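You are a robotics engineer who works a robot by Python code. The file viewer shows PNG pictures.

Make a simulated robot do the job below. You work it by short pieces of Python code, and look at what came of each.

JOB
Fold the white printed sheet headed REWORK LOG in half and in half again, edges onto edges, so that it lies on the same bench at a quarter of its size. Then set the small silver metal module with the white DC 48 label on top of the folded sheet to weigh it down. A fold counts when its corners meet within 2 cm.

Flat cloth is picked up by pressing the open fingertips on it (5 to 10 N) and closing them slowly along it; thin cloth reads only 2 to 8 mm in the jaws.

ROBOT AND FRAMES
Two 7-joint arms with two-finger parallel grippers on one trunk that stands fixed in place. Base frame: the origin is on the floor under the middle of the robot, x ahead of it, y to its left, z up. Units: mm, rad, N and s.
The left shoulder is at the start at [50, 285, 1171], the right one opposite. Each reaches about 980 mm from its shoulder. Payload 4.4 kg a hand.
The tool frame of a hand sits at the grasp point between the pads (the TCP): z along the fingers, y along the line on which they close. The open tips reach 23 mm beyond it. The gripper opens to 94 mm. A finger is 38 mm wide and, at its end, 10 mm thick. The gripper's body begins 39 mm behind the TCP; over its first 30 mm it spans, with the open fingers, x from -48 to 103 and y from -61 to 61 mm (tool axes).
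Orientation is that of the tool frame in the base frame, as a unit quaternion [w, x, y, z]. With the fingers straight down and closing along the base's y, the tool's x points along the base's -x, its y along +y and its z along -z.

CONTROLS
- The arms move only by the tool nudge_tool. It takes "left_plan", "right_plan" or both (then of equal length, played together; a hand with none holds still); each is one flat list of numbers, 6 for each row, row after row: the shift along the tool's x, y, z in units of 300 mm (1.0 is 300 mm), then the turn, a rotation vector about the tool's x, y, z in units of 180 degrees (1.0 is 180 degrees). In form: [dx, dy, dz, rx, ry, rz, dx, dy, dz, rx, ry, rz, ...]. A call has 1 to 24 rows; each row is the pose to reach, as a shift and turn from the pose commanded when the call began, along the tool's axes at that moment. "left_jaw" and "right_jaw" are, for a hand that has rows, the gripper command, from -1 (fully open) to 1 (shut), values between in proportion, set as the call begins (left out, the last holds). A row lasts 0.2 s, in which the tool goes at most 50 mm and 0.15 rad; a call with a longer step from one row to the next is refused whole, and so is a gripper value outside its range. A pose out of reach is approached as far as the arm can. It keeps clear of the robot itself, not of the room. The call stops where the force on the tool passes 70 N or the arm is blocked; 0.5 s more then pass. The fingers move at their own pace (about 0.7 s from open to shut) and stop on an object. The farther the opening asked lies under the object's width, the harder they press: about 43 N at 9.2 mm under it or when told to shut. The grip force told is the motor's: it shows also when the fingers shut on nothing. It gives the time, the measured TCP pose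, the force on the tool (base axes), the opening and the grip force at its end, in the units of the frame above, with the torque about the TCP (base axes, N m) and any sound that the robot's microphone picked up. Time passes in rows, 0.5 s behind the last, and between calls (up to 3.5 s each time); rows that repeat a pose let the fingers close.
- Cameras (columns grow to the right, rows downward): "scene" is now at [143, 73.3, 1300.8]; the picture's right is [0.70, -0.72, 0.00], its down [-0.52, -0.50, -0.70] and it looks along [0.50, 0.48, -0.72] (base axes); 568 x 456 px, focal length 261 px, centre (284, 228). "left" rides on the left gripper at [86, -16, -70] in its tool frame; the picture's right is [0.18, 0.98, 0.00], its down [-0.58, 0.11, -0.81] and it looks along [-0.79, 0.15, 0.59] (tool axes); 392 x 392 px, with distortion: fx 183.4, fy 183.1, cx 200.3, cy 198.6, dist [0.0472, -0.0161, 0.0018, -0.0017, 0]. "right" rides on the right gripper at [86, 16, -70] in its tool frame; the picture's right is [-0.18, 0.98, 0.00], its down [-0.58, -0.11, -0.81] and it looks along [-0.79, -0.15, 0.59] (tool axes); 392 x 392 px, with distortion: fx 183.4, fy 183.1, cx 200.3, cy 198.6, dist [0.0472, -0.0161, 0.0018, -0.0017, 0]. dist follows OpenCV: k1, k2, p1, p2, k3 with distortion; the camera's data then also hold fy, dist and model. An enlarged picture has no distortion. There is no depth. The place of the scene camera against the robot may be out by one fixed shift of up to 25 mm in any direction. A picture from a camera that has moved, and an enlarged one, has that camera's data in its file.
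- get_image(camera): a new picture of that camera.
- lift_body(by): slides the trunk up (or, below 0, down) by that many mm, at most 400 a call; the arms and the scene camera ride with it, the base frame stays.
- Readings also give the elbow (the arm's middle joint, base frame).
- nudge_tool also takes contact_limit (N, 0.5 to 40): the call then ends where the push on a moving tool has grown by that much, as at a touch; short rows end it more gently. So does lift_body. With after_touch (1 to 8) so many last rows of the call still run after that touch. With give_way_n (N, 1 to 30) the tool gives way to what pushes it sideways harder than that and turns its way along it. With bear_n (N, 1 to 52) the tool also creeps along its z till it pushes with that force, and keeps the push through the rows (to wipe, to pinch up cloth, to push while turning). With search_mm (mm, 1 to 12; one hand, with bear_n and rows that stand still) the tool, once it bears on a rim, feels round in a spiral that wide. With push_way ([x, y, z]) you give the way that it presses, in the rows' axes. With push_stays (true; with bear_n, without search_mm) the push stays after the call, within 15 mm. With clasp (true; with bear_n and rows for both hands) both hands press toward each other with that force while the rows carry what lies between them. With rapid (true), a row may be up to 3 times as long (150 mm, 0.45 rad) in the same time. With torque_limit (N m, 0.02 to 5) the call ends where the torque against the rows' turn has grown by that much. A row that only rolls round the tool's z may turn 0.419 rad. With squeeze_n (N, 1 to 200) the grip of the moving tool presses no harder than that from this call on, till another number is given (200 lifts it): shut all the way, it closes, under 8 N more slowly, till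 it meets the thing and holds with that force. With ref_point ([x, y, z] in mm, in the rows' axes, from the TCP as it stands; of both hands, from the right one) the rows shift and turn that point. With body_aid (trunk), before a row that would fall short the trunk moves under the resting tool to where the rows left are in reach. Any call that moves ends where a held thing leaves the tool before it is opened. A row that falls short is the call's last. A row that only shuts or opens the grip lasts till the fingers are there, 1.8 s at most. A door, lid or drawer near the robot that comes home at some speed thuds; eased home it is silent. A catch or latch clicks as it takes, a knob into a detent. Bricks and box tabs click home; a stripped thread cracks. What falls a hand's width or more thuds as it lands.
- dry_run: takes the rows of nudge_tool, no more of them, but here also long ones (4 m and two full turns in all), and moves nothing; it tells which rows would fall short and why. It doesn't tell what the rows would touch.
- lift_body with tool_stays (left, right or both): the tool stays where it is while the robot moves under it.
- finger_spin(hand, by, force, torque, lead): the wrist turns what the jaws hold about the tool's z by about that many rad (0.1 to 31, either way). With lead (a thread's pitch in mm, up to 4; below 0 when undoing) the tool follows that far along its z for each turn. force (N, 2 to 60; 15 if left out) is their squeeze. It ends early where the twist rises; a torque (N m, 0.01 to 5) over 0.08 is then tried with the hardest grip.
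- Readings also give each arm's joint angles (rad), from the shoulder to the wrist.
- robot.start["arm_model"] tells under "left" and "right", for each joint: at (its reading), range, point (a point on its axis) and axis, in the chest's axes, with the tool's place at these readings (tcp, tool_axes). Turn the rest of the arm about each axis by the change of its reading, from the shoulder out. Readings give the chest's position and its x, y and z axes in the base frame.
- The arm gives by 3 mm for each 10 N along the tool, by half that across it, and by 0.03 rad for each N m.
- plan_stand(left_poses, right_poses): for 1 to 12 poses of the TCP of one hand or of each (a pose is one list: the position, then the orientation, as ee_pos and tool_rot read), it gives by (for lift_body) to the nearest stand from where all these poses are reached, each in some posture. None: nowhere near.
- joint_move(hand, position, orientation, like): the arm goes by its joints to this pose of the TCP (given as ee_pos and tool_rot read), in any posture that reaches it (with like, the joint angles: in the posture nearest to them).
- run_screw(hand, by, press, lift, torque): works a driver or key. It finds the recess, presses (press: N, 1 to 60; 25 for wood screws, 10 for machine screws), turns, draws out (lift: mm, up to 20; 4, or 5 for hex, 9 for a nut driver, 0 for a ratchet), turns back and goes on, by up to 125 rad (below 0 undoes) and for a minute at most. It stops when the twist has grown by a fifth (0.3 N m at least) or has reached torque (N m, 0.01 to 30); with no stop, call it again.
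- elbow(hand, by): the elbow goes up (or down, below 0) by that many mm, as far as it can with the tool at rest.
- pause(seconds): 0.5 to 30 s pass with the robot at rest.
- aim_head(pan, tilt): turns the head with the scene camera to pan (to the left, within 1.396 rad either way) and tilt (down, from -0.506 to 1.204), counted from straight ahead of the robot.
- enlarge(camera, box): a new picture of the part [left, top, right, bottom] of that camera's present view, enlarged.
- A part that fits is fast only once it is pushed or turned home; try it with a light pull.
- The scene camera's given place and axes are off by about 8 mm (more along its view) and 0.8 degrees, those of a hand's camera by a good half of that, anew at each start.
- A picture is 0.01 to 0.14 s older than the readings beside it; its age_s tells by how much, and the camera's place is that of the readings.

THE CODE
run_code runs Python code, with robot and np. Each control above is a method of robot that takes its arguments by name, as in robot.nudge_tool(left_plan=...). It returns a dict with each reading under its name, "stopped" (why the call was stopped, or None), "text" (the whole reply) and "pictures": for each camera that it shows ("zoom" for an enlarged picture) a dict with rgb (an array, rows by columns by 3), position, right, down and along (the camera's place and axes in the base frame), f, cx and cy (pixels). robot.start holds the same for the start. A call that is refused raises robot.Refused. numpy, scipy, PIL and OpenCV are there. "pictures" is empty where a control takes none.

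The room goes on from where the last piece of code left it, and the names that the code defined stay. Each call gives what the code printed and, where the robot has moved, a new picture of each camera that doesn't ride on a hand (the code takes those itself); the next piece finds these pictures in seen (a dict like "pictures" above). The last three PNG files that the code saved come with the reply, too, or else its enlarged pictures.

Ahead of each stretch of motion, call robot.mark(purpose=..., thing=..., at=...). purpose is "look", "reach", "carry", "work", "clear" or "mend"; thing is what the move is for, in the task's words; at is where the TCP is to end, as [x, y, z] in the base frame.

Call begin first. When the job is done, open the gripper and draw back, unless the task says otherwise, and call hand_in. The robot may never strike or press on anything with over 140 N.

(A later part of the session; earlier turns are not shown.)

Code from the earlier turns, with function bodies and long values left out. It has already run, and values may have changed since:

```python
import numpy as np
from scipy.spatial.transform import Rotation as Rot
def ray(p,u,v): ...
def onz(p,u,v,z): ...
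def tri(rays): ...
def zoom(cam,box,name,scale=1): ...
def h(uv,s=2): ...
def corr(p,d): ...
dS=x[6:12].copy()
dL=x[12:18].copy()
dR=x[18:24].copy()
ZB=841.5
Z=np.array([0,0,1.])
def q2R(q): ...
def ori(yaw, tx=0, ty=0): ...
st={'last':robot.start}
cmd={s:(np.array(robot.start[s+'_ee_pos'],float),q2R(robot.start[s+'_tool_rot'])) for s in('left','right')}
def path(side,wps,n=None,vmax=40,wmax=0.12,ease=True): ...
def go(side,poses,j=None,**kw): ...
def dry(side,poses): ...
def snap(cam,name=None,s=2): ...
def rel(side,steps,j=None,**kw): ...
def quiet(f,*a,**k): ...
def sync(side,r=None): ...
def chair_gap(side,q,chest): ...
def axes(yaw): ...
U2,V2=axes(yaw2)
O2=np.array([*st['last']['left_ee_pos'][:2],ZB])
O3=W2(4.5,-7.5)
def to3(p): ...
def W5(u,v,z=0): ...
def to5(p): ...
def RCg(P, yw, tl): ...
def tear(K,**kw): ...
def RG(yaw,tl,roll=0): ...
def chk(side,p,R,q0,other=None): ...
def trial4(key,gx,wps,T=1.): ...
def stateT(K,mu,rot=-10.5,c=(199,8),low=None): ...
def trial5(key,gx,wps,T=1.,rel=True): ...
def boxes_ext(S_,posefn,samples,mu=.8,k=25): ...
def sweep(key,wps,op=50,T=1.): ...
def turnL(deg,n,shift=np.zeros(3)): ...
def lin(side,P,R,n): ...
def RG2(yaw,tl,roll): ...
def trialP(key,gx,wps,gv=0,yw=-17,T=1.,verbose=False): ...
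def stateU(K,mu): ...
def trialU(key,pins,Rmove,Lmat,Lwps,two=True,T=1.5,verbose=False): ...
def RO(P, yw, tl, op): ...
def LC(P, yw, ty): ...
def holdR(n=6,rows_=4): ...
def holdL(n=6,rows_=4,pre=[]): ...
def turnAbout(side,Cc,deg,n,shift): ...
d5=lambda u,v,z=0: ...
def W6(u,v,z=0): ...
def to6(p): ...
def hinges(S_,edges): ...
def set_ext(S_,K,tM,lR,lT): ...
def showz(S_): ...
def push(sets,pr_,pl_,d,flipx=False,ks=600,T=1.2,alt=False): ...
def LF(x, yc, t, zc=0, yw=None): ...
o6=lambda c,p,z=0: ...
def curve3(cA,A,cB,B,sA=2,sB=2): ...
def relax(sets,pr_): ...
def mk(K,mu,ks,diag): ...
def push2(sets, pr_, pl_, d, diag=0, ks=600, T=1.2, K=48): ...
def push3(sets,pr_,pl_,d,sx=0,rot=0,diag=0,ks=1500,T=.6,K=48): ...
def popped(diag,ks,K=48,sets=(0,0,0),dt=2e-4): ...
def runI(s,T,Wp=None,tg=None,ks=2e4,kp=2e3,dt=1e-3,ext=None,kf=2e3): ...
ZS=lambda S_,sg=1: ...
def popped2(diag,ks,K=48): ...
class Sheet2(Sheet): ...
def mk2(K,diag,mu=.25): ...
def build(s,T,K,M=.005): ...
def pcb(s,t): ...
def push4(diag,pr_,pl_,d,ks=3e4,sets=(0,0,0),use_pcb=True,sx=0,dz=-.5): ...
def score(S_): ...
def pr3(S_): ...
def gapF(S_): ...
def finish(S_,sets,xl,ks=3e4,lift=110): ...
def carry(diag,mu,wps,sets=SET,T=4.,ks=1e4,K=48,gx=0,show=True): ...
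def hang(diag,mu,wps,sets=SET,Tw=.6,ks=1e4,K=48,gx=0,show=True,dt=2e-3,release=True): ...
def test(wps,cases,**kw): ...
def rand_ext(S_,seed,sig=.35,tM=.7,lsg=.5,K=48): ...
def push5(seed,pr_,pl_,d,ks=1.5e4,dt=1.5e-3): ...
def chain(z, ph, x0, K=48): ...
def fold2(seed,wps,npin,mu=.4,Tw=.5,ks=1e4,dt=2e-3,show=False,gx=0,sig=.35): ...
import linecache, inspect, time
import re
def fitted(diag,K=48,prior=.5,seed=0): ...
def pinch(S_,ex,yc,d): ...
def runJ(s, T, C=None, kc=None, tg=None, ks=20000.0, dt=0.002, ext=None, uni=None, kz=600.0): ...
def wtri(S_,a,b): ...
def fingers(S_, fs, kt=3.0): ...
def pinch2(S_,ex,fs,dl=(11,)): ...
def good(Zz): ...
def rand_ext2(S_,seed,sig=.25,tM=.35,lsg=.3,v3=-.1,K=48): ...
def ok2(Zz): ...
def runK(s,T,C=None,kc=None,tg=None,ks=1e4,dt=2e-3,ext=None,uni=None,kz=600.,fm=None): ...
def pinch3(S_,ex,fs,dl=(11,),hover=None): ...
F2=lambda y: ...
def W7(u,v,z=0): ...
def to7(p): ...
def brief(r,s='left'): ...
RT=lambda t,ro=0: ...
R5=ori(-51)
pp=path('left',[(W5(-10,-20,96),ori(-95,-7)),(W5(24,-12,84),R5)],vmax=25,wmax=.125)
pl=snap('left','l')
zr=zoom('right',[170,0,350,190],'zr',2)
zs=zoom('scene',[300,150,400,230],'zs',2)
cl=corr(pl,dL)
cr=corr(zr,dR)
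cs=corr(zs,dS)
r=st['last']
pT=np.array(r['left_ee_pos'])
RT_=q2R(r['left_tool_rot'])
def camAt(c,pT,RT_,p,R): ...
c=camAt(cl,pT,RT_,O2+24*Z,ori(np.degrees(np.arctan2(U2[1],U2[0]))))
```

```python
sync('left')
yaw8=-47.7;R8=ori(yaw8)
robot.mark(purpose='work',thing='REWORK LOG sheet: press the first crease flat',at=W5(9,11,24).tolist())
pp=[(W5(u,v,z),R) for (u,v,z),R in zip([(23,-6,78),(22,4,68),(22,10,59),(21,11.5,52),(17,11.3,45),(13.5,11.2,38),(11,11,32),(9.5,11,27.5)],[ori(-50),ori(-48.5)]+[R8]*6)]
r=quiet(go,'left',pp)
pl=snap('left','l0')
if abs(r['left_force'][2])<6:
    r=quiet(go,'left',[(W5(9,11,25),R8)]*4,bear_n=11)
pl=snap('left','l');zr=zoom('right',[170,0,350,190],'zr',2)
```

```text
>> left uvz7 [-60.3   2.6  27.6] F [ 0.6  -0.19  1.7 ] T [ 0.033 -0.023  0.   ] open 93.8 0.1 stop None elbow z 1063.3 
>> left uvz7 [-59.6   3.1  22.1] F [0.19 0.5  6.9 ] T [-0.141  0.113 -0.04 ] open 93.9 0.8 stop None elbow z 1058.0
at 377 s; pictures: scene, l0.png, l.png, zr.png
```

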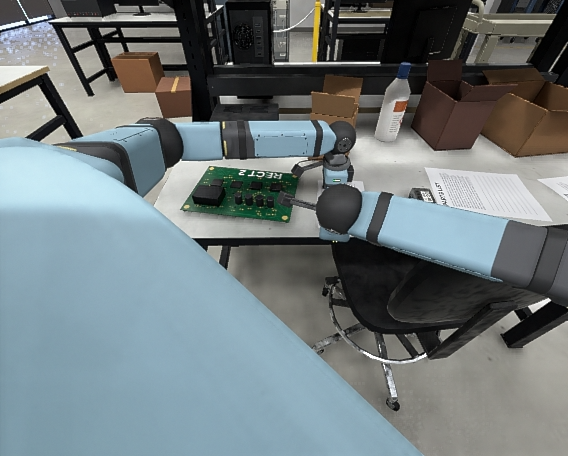

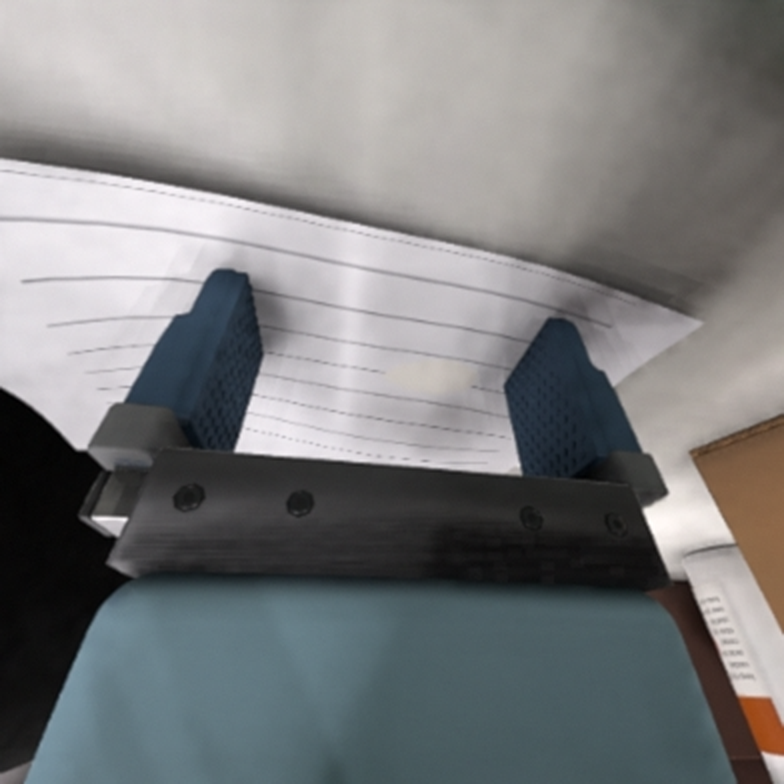

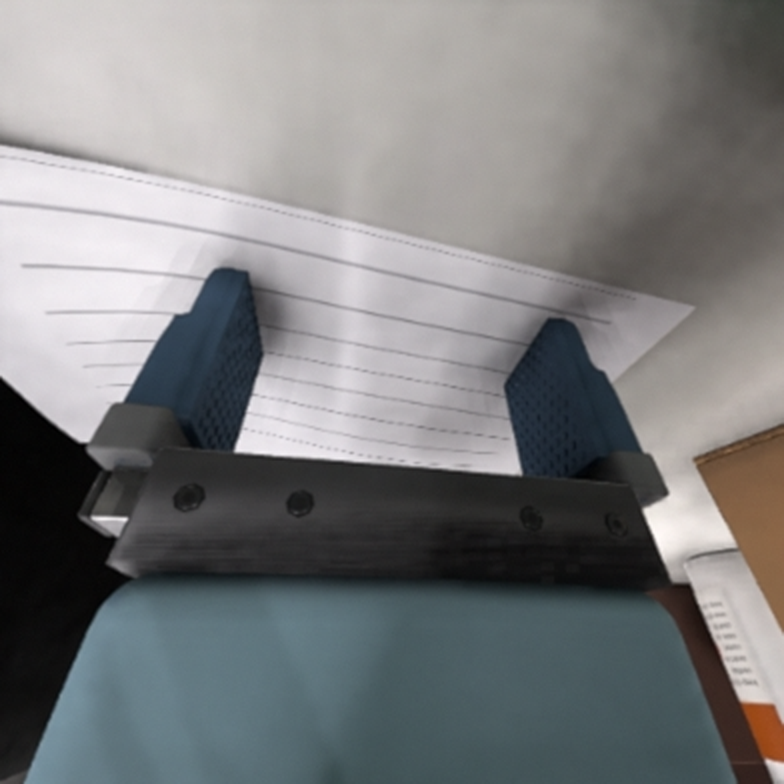

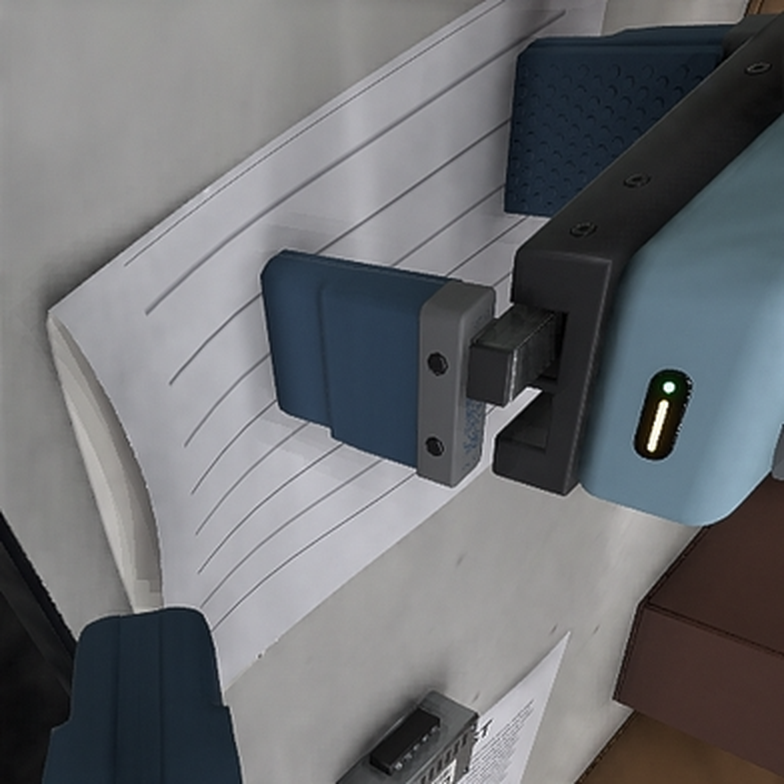

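```python
cl=corr(pl,dL);cr=corr(zr,dR)
for n,rs in [('l3 near',[(cl,(22,266)),(cr,(170,384))]),('l4 near',[(cl,(45,313)),(cr,(185,446))]),('l5 near',[(cl,(65,344)),(cr,(192,494))]),('l6 near',[(cl,(82,367)),(cr,(196,535))]),('l2 far',[(cl,(611,323)),(cr,(565,11))])]:
    X,e=tri([ray(c,*h(uv)) for c,uv in rs]);print(n,to5(X).round(1),e)
for n,uv in[('crease far',(694,308)),('crease',(400,231)),('crease',(200,184)),('crease0',(0,145)),('l1 far',(637,298)),('l2 far',(611,323)),('l2',(350,266))]: print(n,to5(onz(cl,*h(uv),ZB+1.5)).round(1))
print('crease near',to5(onz(cr,*h((50,313)),ZB+2)).round(1),'l1 near',to5(onz(cr,*h((125,266)),ZB+3)).round(1))
r=st['last'];print('TCP',to5(r['left_ee_pos']));ch=np.array(r['chest position']);qL=np.array(r['left_joint angles']);qR=np.array(r['right_joint angles'])
for yw,tl in[(-50,40),(-52,44),(-56,44)]:
    chk('right',*RCg(W5(16,-90,1),yw,tl),qR,qL)
```

```text
l3 near [  4.1 -88.2   8.4] [0.4, 0.4]
l4 near [ 18.8 -88.9  10. ] [0.4, 0.4]
l5 near [ 32.  -89.6   9.7] [0.4, 0.4]
l6 near [ 44.8 -90.4   8.6] [0.4, 0.4]
l2 far [-7.6 80.8 -2.3] [0.1, 0.1]
crease far [-21.7  97.4   1.5]
crease [-24.7   3.    1.5]
crease [-24.1 -44.2   1.5]
crease0 [-22.1 -83.3   1.5]
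l1 far [-20.9  77.7   1.5]
l2 far [-10.5  77.1   1.5]
l2 [-11.4  -8.1   1.5]
crease near [ -21.1 -109.9    2. ] l1 near [-20.8 -89.5   3. ]
TCP [ 9.74887011  9.74924817 22.1       ]
[ 16. -99.  24.] err 0.0 chair 86.0 arms 183.0 q [ 1.31 -0.3  -1.79  1.17 -2.37  0.93 -0.47] wrist [  18. -203.  148.]
[  16. -100.   23.] err 0.0 chair 87.0 arms 188.0 q [ 1.31 -0.3  -1.82  1.2  -2.48  0.93 -0.35] wrist [  14. -213.  140.]
[  15. -100.   23.] err 0.0 chair 91.0 arms 188.0 q [ 1.3  -0.32 -1.81  1.19 -2.51  0.98 -0.29] wrist [   5. -212.  140.]
at 377 s; pictures: none, as the robot has not moved
```

```python
yaw8=-51;U8,V8=axes(yaw8);O8=W5(6,-5.5);R8=ori(yaw8)
def W8(u,v,z=0): return O8+u*U8+v*V8+z*Z
def to8(p): d=np.array(p)-O8;return np.array([d@U8,d@V8,d[2]])
def brief(r,s='left'):
    T=np.array(r[s+'_torque']);F=np.array(r.get(s+'_mean force',r[s+'_force']))
    print('>>',s,'uvz8',to8(r[s+'_ee_pos']).round(1),'F',np.round([F@U8,F@V8,F[2]],2),'T',np.round([T@U8,T@V8,T[2]],3),'open',r[s+'_opening'],r[s+'_finger_force'],'stop',r['stopped'],'elbow z',r[s+'_elbow'][2],('chair %d'%chair_gap('right',r['right_joint angles'],np.array(r['chest position'])) if s=='right' else ''))
sync('right')
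pin=RCg(W8(2,-90,1),-53,46)
robot.mark(purpose='reach',thing='REWORK LOG sheet: hold its front margin down',at=pin[0].tolist())
pp=path('right',[RCg(W8(2,-100,42),-53,46),RCg(W8(2,-91,20),-53,46),RCg(W8(2,-90,6),-53,46)],vmax=17)
dry('right',pp)
r=quiet(go,'right',pp);brief(r,'left')
r=quiet(go,'right',[RCg(W8(2,-90,3),-53,46)]+[pin]*3,bear_n=7,push_way=pin[1].inv().apply([0,0,-1]).tolist(),push_stays=True);brief(r,'left')
pl=snap('left','l');pr=snap('right','r')
```

```text
every row is in reach
>> right uvz8 [   0.6 -101.    27.8] F [ 0.12 -0.48  0.5 ] T [0.014 0.001 0.   ] open 0.1 33.4 stop None elbow z 1080.5 chair 93
>> left uvz8 [ 3.7 15.3 22.1] F [-0.51  1.44  9.6 ] T [-0.107  0.138  0.   ] open 93.9 0.5 stop None elbow z 1060.7 
>> right uvz8 [   1.4 -101.1   21.9] F [ 0.29 -0.53 10.74] T [ 0.072 -0.007  0.06 ] open 0.1 32.5 stop None elbow z 1074.6 chair 91
>> left uvz8 [ 3.7 15.2 22.1] F [-0.58  2.65  8.65] T [-0.109  0.088 -0.01 ] open 93.8 0.0 stop None elbow z 1060.0
at 381 s; pictures: scene, l.png, r.png
```

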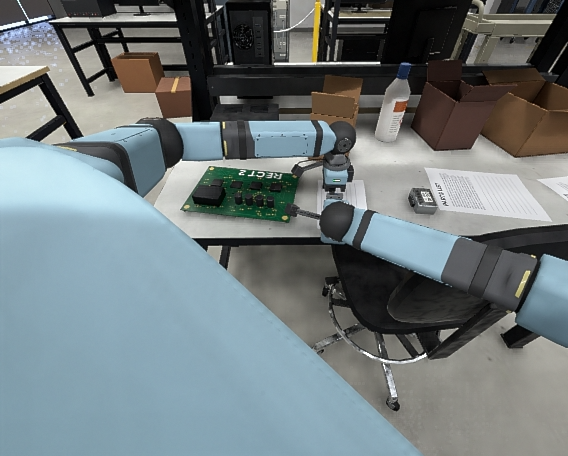

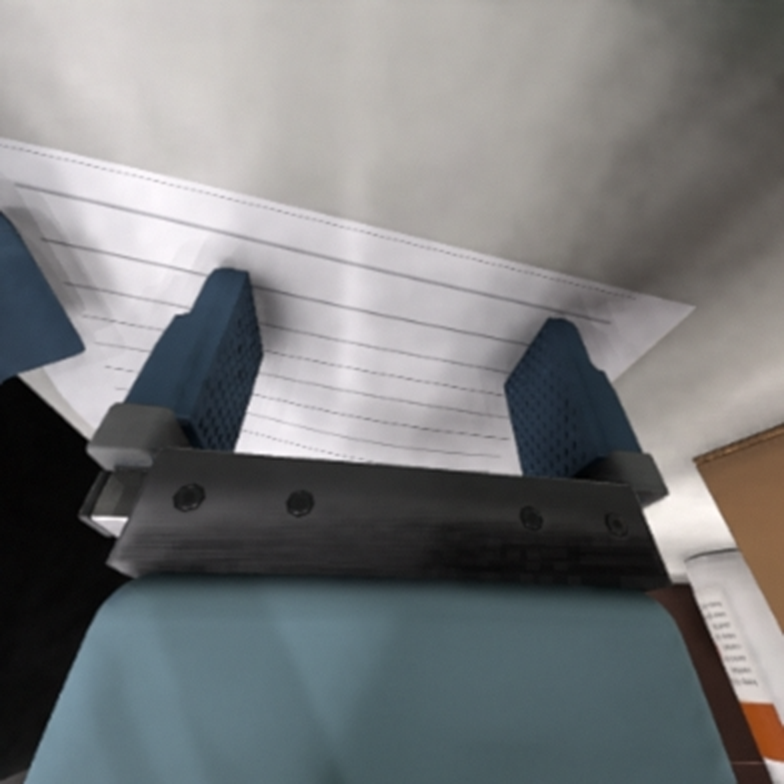

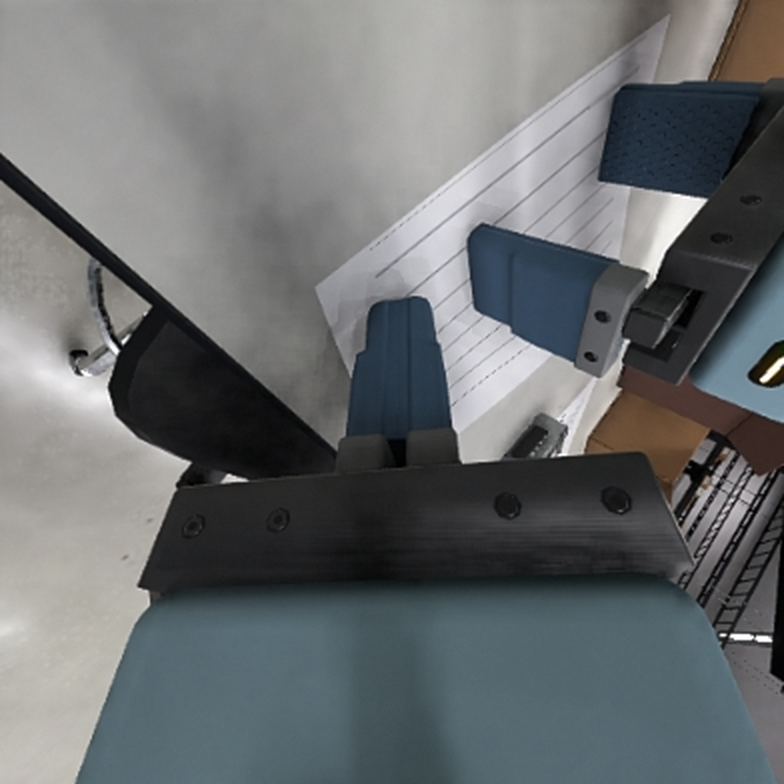

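```python
sync('left');p0,Ra=cmd['left']
R8t=Rot.from_rotvec(np.radians(-4.5)*U8)*R8
robot.mark(purpose='work',thing='REWORK LOG sheet: push up the second fold',at=W8(2,-11,27).tolist())
r=quiet(go,'left',[(p0+8*Z,Ra),(W8(2,15,37),Rot.from_rotvec(np.radians(-3)*U8)*ori(-50)),(W8(2,15,37),R8t)],-1.0)
sync('left');print(np.degrees((cmd['left'][1]*R8.inv()).as_rotvec())@np.array([U8,V8,Z]).T)
r=quiet(go,'left',[(W8(2,15,29),R8t)]*3,bear_n=9)
pl=snap('left','l0')
r=quiet(rel,'left',[(-V8*s,Z*0) for s in (1.5,4,7,9)],bear_n=9);brief(r,'right')
pl=snap('left','l');zr=zoom('right',[140,0,360,230],'zr',2)
```

```text
>> left uvz8 [ 0.7 15.6 34. ] F [-0.38 -0.47  0.1 ] T [ 0.    0.   -0.04] open 93.8 0.0 stop None elbow z 1061.7 
[-4.30690876 -0.02246666  0.28024406]
>> left uvz8 [ 2.8 14.9 27. ] F [-1.09  0.3   8.  ] T [0.528 0.048 0.07 ] open 93.5 0.0 stop None elbow z 1061.1 
>> left uvz8 [ 1.9  6.2 26.7] F [-0.23  6.23  7.7 ] T [0.6   0.042 0.02 ] open 94.1 1.5 stop None elbow z 1058.7 
>> right uvz8 [   0.9 -102.2   21.7] F [ 1.   -2.74  7.4 ] T [-0.    -0.064 -0.04 ] open 0.1 33.2 stop None elbow z 1074.6 chair 92
at 384 s; pictures: scene, l0.png, l.png, zr.png
```

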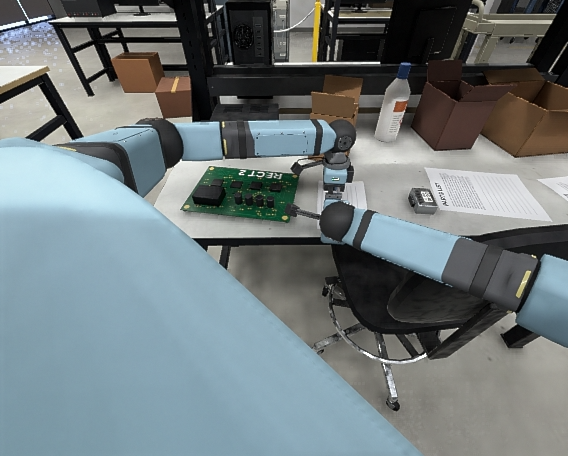

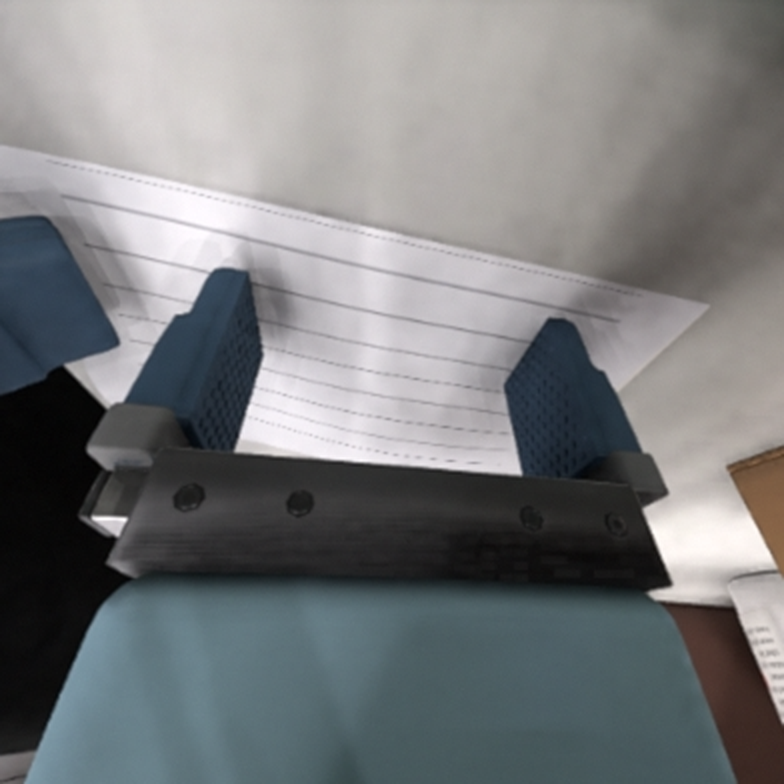

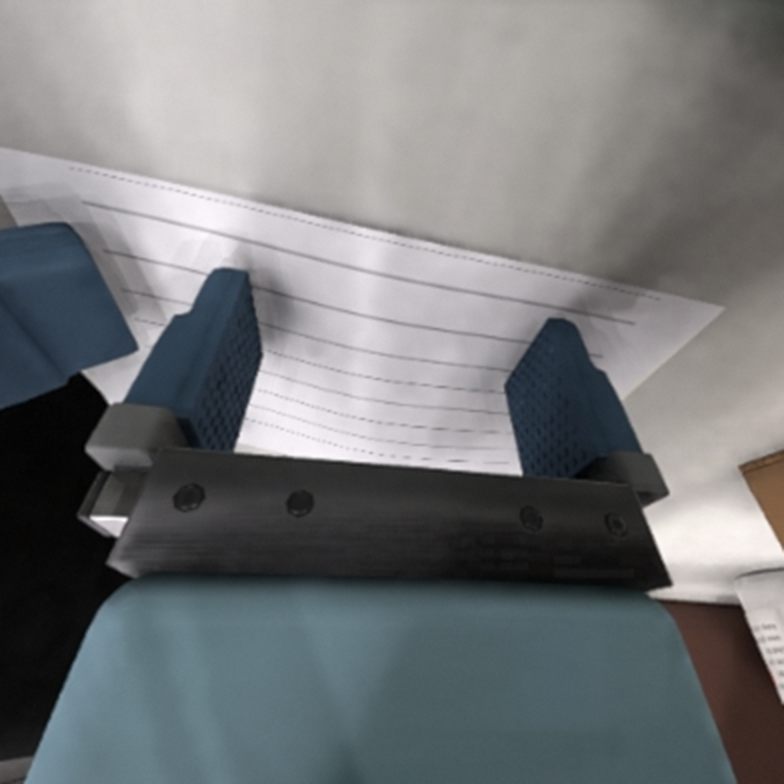

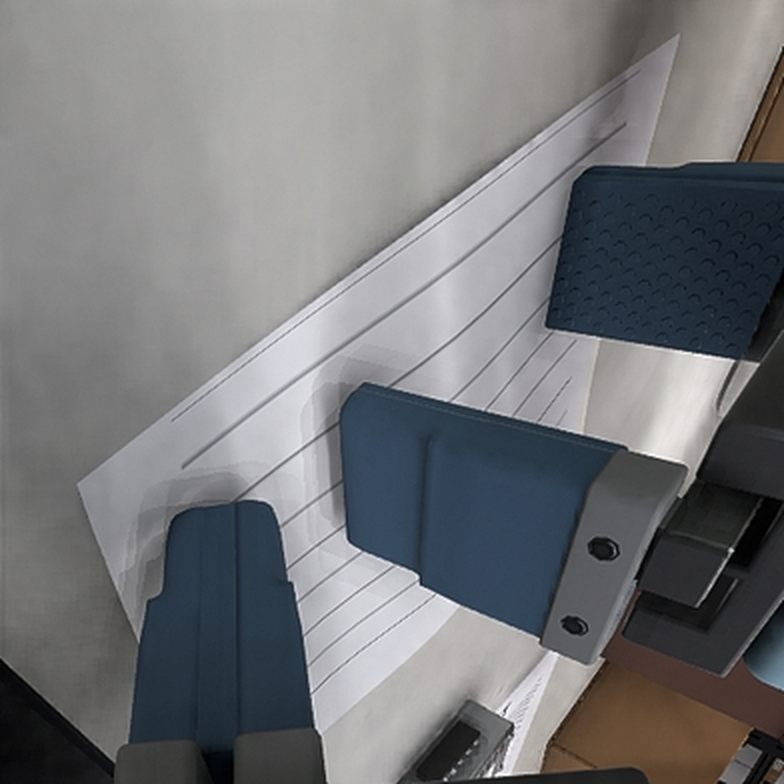

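```python
sync('left');p0,Ra=cmd['left']
robot.mark(purpose='mend',thing='REWORK LOG sheet: new place for the pushing fingertip',at=W8(20,18,27).tolist())
R8t=Rot.from_rotvec(np.radians(-7)*U8)*R8
r=quiet(go,'left',[(p0+5*Z+2*V8,Ra),(p0+13*Z+4*V8,Ra),(W8(12,16,46),R8t),(W8(20,20,46),R8t)],-1.0);brief(r,'right')
sync('left')
pl=snap('left','l');zr=zoom('right',[140,0,360,230],'zr',2)
zs=zoom('scene',[300,160,390,230],'zs',2)
```

```text
>> left uvz8 [18.6 19.  42.1] F [-0.39  0.31 -0.5 ] T [ 0.018 -0.041  0.01 ] open 93.9 0.0 stop None elbow z 1057.8 
>> right uvz8 [   0.8 -101.4   24.1] F [-0.94 -1.17  6.5 ] T [ 0.023 -0.019  0.   ] open 0.1 32.9 stop None elbow z 1074.6 chair 91
at 385 s; pictures: scene, l.png, zr.png, zs.png
```

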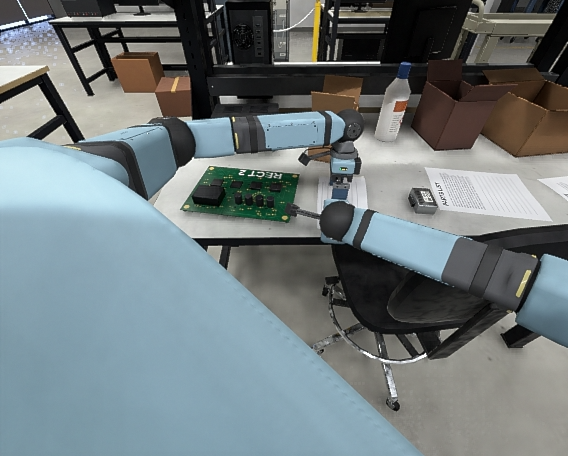

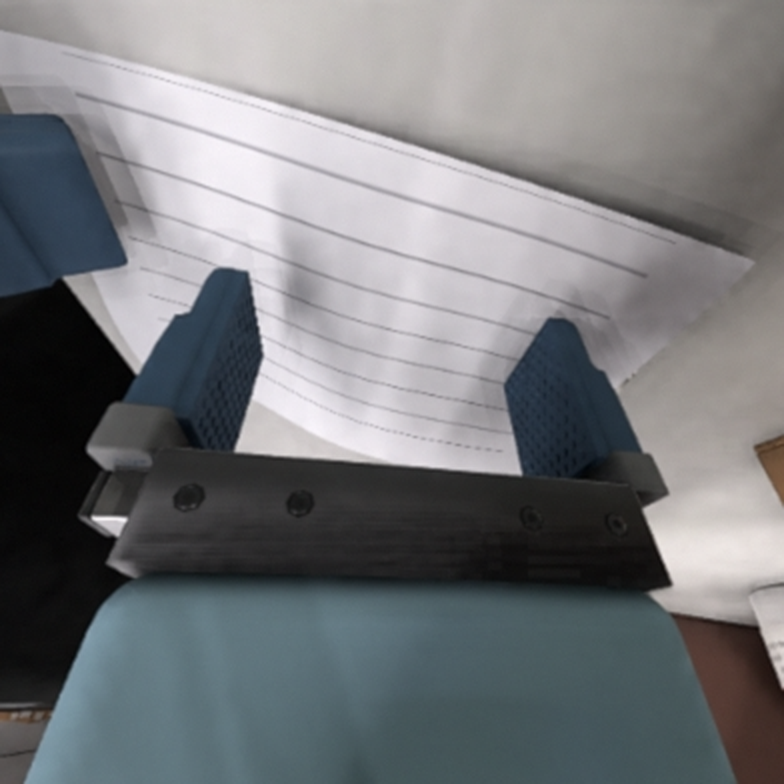

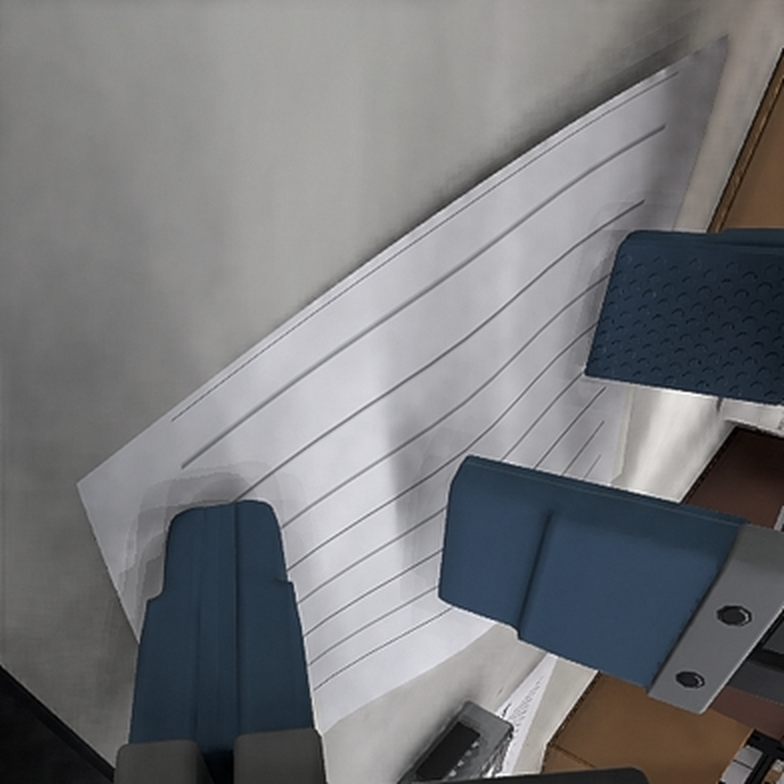

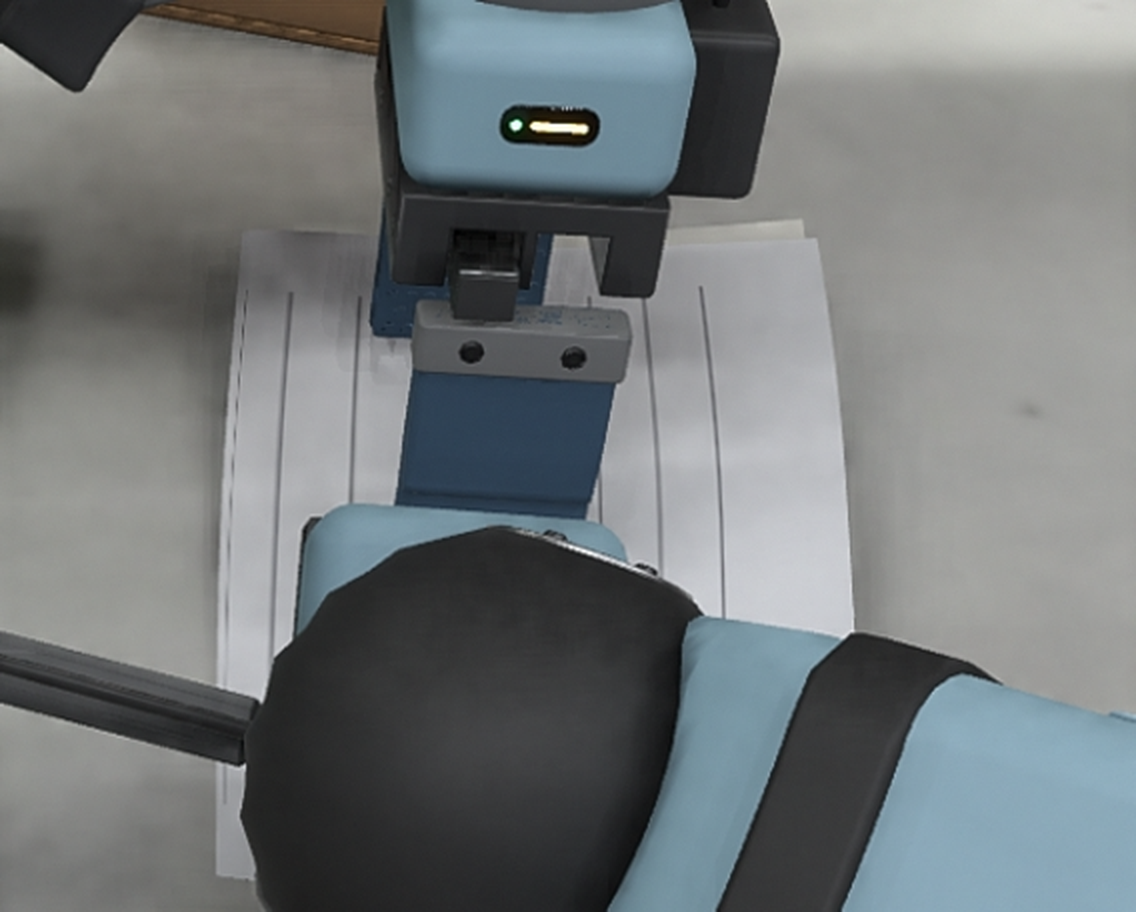

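```python
robot.mark(purpose='work',thing='REWORK LOG sheet: push up the second fold',at=W8(24,10,30).tolist())
r=quiet(go,'left',[(W8(19,18,z),R8t) for z in(37,33,31.5)]+[(W8(19,18,31.5),R8t)]*2,bear_n=9);brief(r,'right')
zs3=zoom('scene',[300,160,390,230],'zs3',2)
AP=W8(-29.5,0,0)
r=quiet(go,'left',turnAbout('left',AP,-6,5,Z*0),bear_n=9);brief(r,'right')
pl=snap('left','l');zr=zoom('right',[140,0,360,230],'zr',2)
zs=zoom('scene',[300,160,390,230],'zs',2)
```

```text
>> left uvz8 [20.  16.1 28.1] F [-1.89 -1.61 10.44] T [0.459 0.027 0.1  ] open 93.3 0.2 stop None elbow z 1054.8 
>> right uvz8 [   0.7 -101.3   24.1] F [ 0.57 -0.13  5.69] T [ 0.078 -0.063 -0.01 ] open 0.1 33.0 stop None elbow z 1076.4 chair 91
>> left uvz8 [21.9 13.4 28. ] F [-1.82  4.43  7.1 ] T [ 0.551 -0.035  0.09 ] open 94.2 1.3 stop None elbow z 1055.4 
>> right uvz8 [   0.2 -102.1   21.9] F [-1.09 -1.82  6.9 ] T [ 0.028 -0.061 -0.1  ] open 0.1 33.4 stop None elbow z 1076.1 chair 93
at 388 s; pictures: scene, l.png, zr.png, zs.png
```

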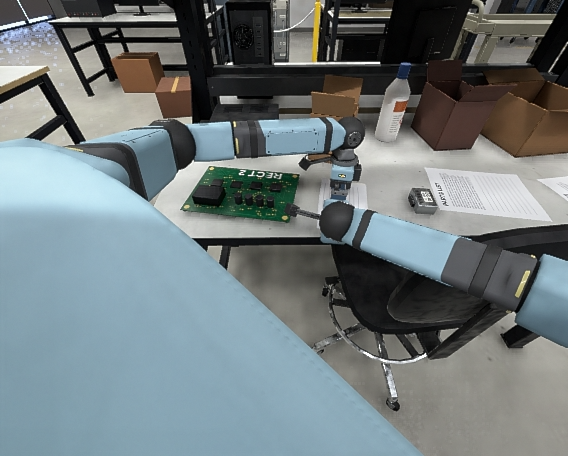

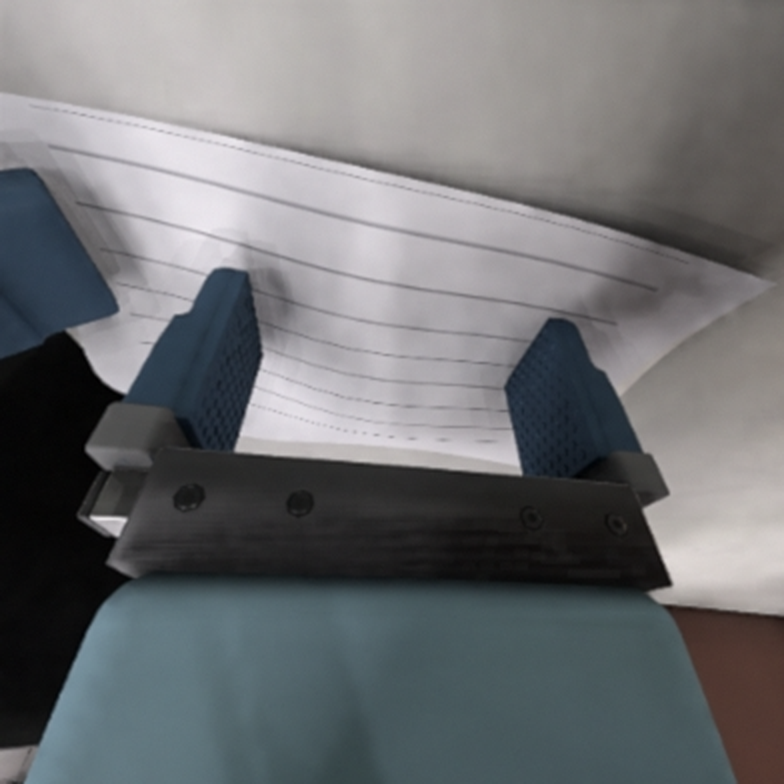

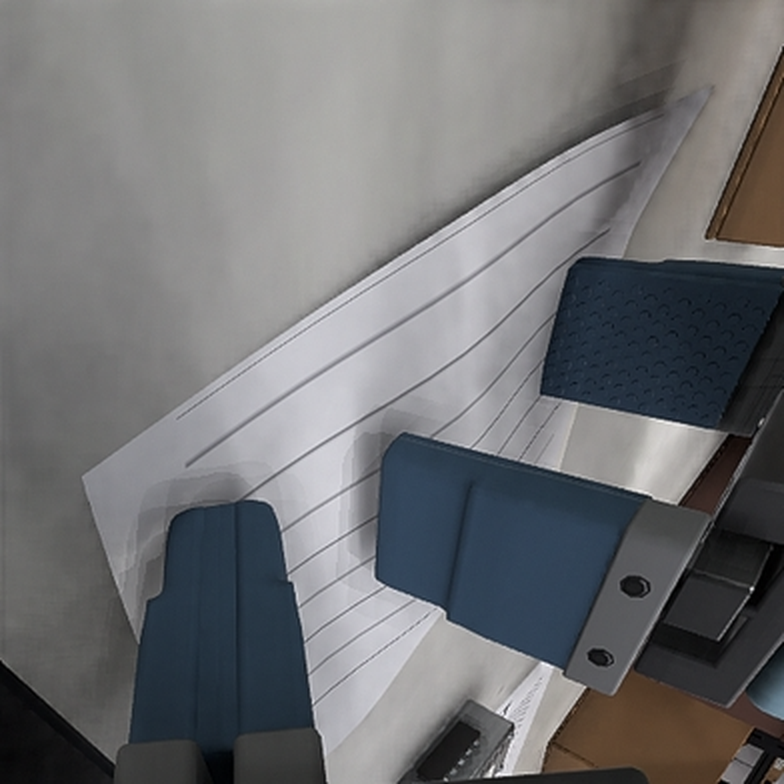

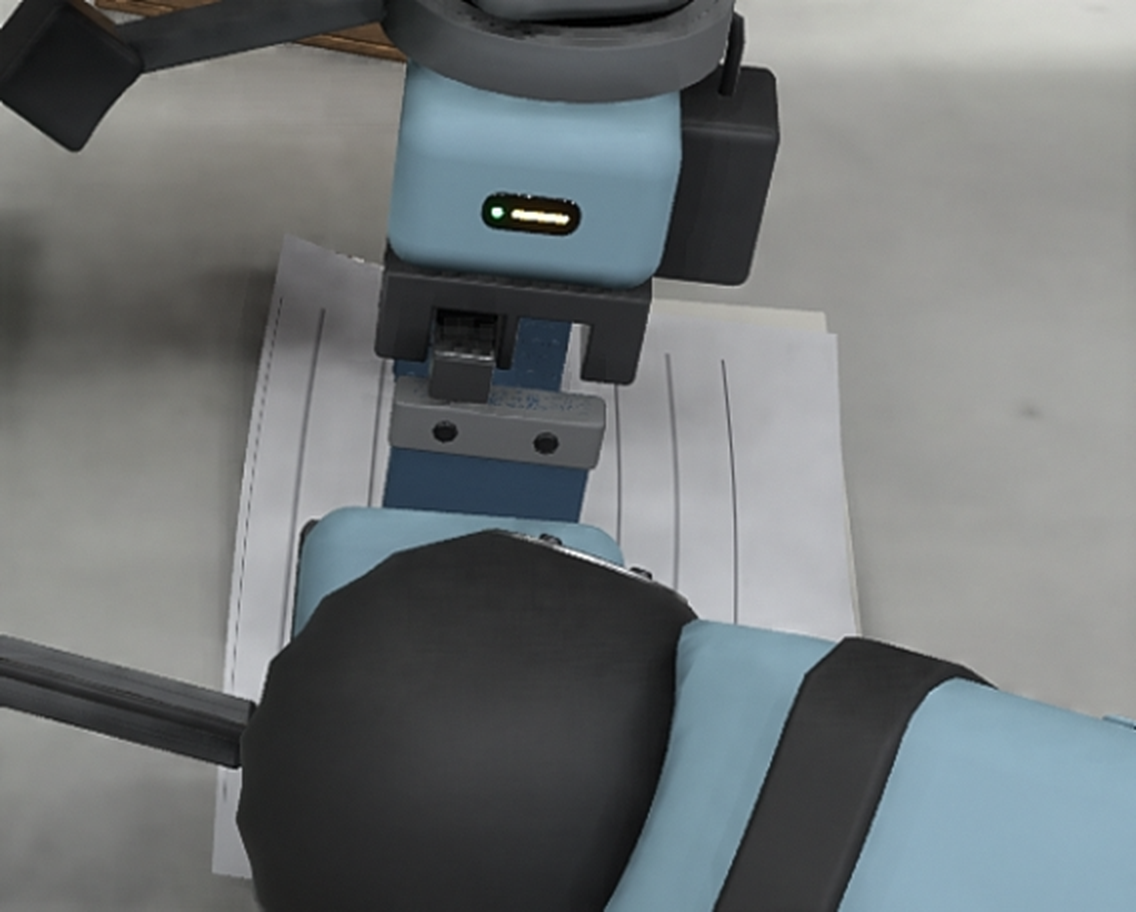

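```python
zl=zoom('left',[0,90,300,250],'zl',2)
zr2=zoom('right',[190,100,290,240],'zr2',2)
zs4=zoom('scene',[335,185,385,225],'zs4',2)
```

```text
at 388 s; pictures: zl.png, zr2.png, zs4.png
```

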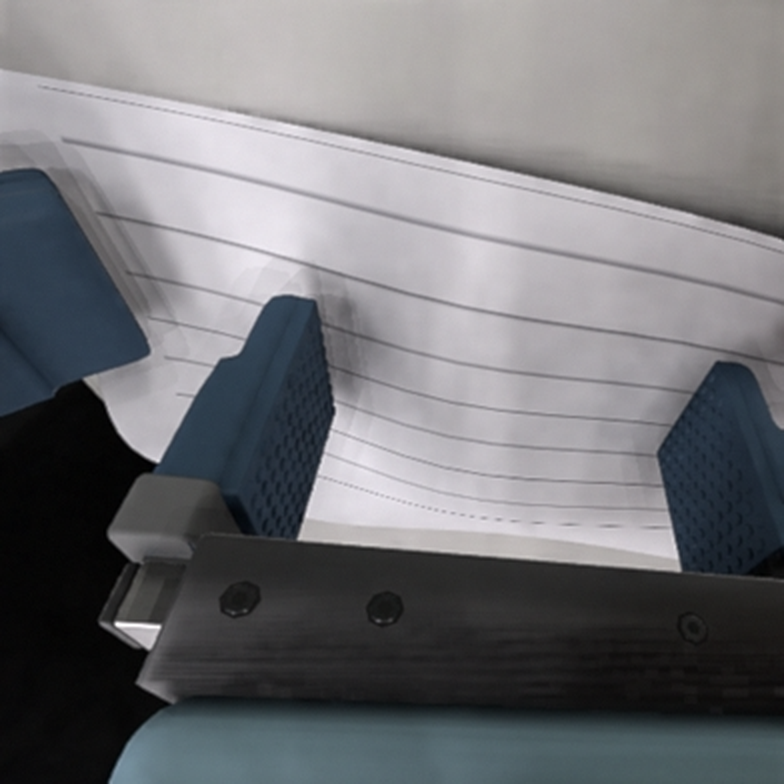

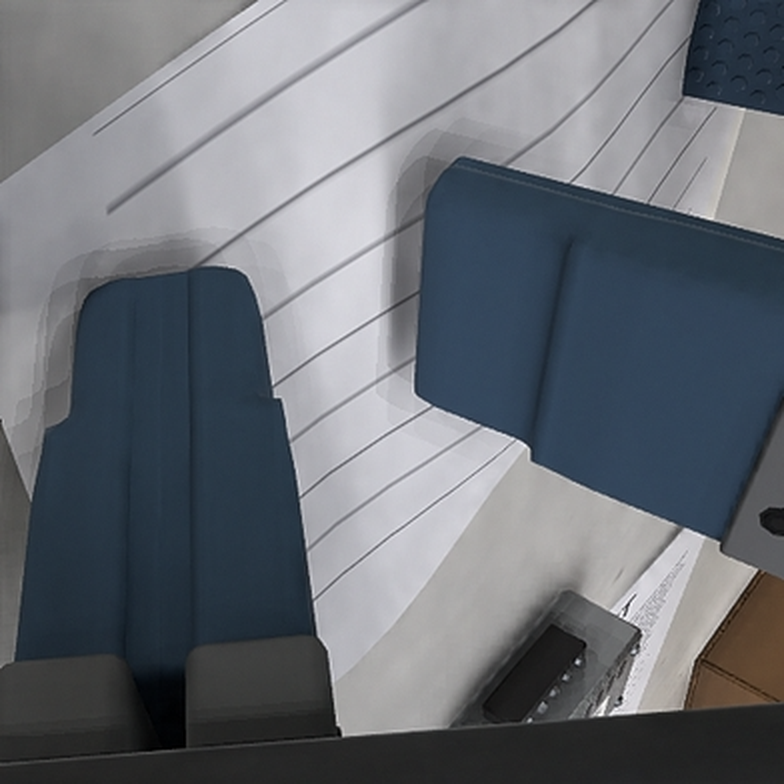

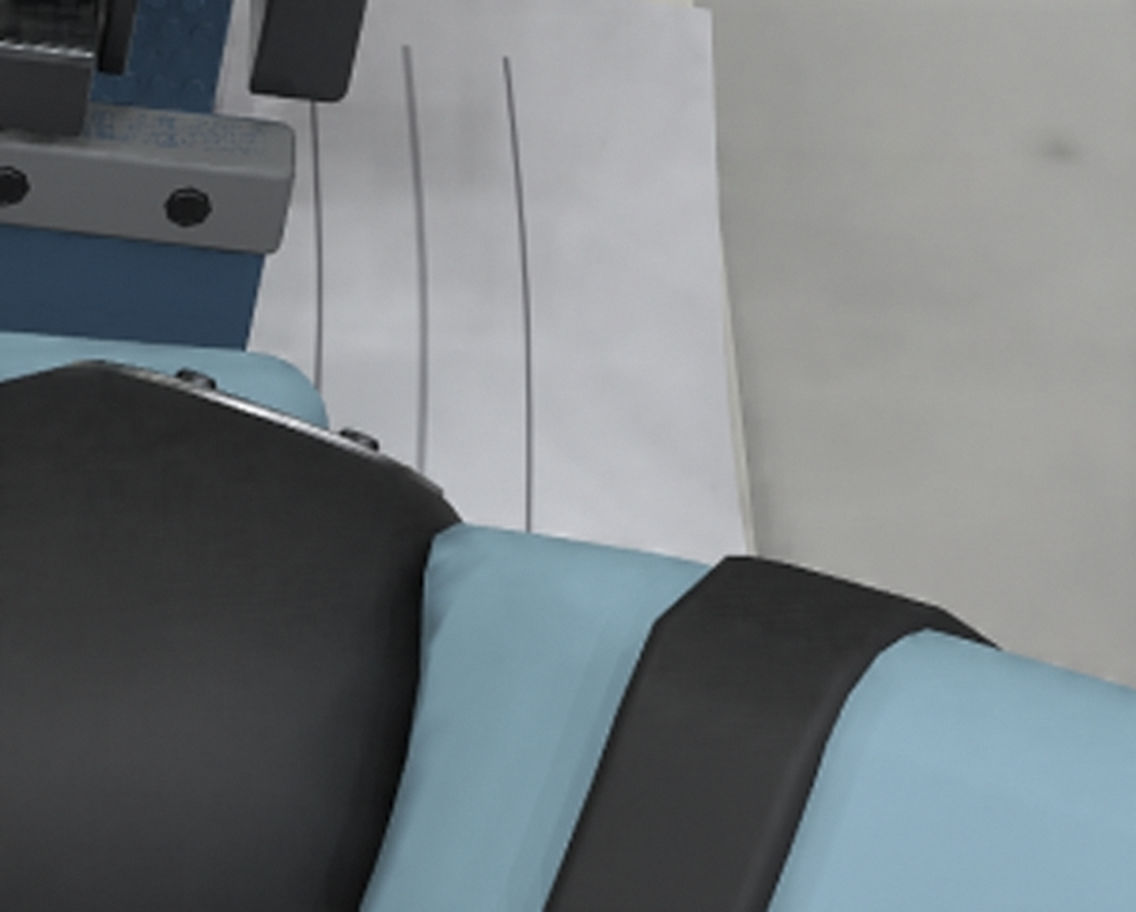

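View /workdir/runs/start0/zs3.png

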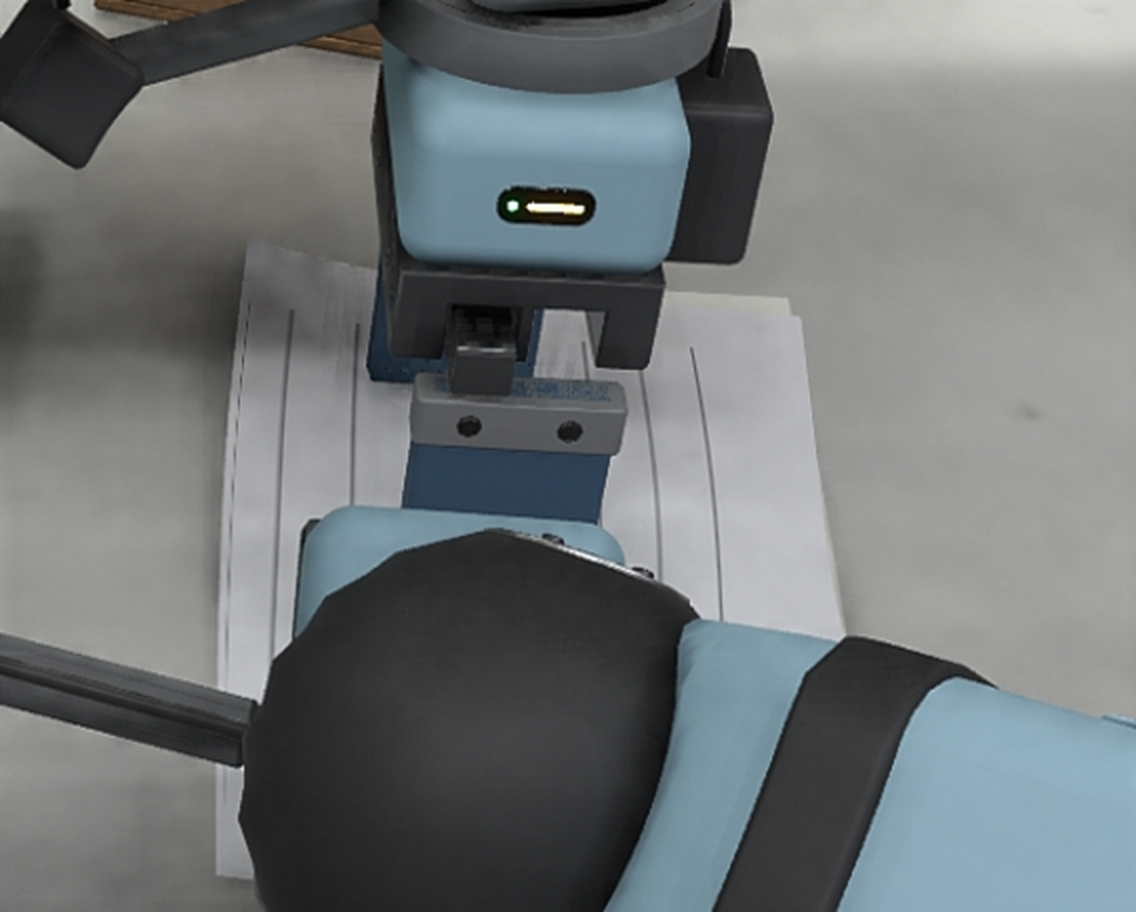

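```python
robot.mark(purpose='mend',thing='REWORK LOG sheet: swing the far half back flat',at=W8(19,18,28).tolist())
r=quiet(go,'left',turnAbout('left',AP,7.5,5,Z*0),bear_n=8);brief(r,'right')
pl=snap('left','l0')
sync('left');p0,Ra=cmd['left']
R8p=Rot.from_rotvec(np.radians(-4.5)*U8)*Rot.from_rotvec(np.radians(-2.5)*V8)*R8
print('tip corners',[(R8p.apply([x,56,23])@np.array([U8,V8,Z]).T).round(1) for x in(19,-19)])
robot.mark(purpose='mend',thing='REWORK LOG sheet: new place for the pushing fingertip',at=W8(-13,12,28).tolist())
r=quiet(go,'left',[(p0+7*Z,Ra),(p0+18*Z-3*U8,Ra),(W8(0,14,54),R8p),(W8(-13,12,52),R8p)],-1.0);brief(r,'right')
sync('left')
pl=snap('left','l');zr=zoom('right',[140,0,360,230],'zr',2)
```

```text
>> left uvz8 [21.2 17.1 28.9] F [ 1.25 -3.07  9.7 ] T [ 0.329 -0.15  -0.15 ] open 93.1 0.1 stop None elbow z 1051.7 
>> right uvz8 [   0.3 -101.8   22.8] F [0.23 1.87 7.  ] T [ 0.097 -0.04   0.06 ] open 0.1 32.9 stop None elbow z 1076.1 chair 91
tip corners [array([-18. ,  54. , -28.1]), array([ 20. ,  54.1, -26.5])]
>> left uvz8 [-14.7  12.3  47. ] F [-0.42 -0.04  0.2 ] T [-0.001  0.014  0.04 ] open 93.7 0.2 stop None elbow z 1062.8 
>> right uvz8 [   0.3 -101.7   22.8] F [0.34 0.11 6.2 ] T [ 0.1   -0.068  0.01 ] open 0.1 33.4 stop None elbow z 1076.1 chair 91
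at 391 s; pictures: scene, l0.png, l.png, zr.png
```

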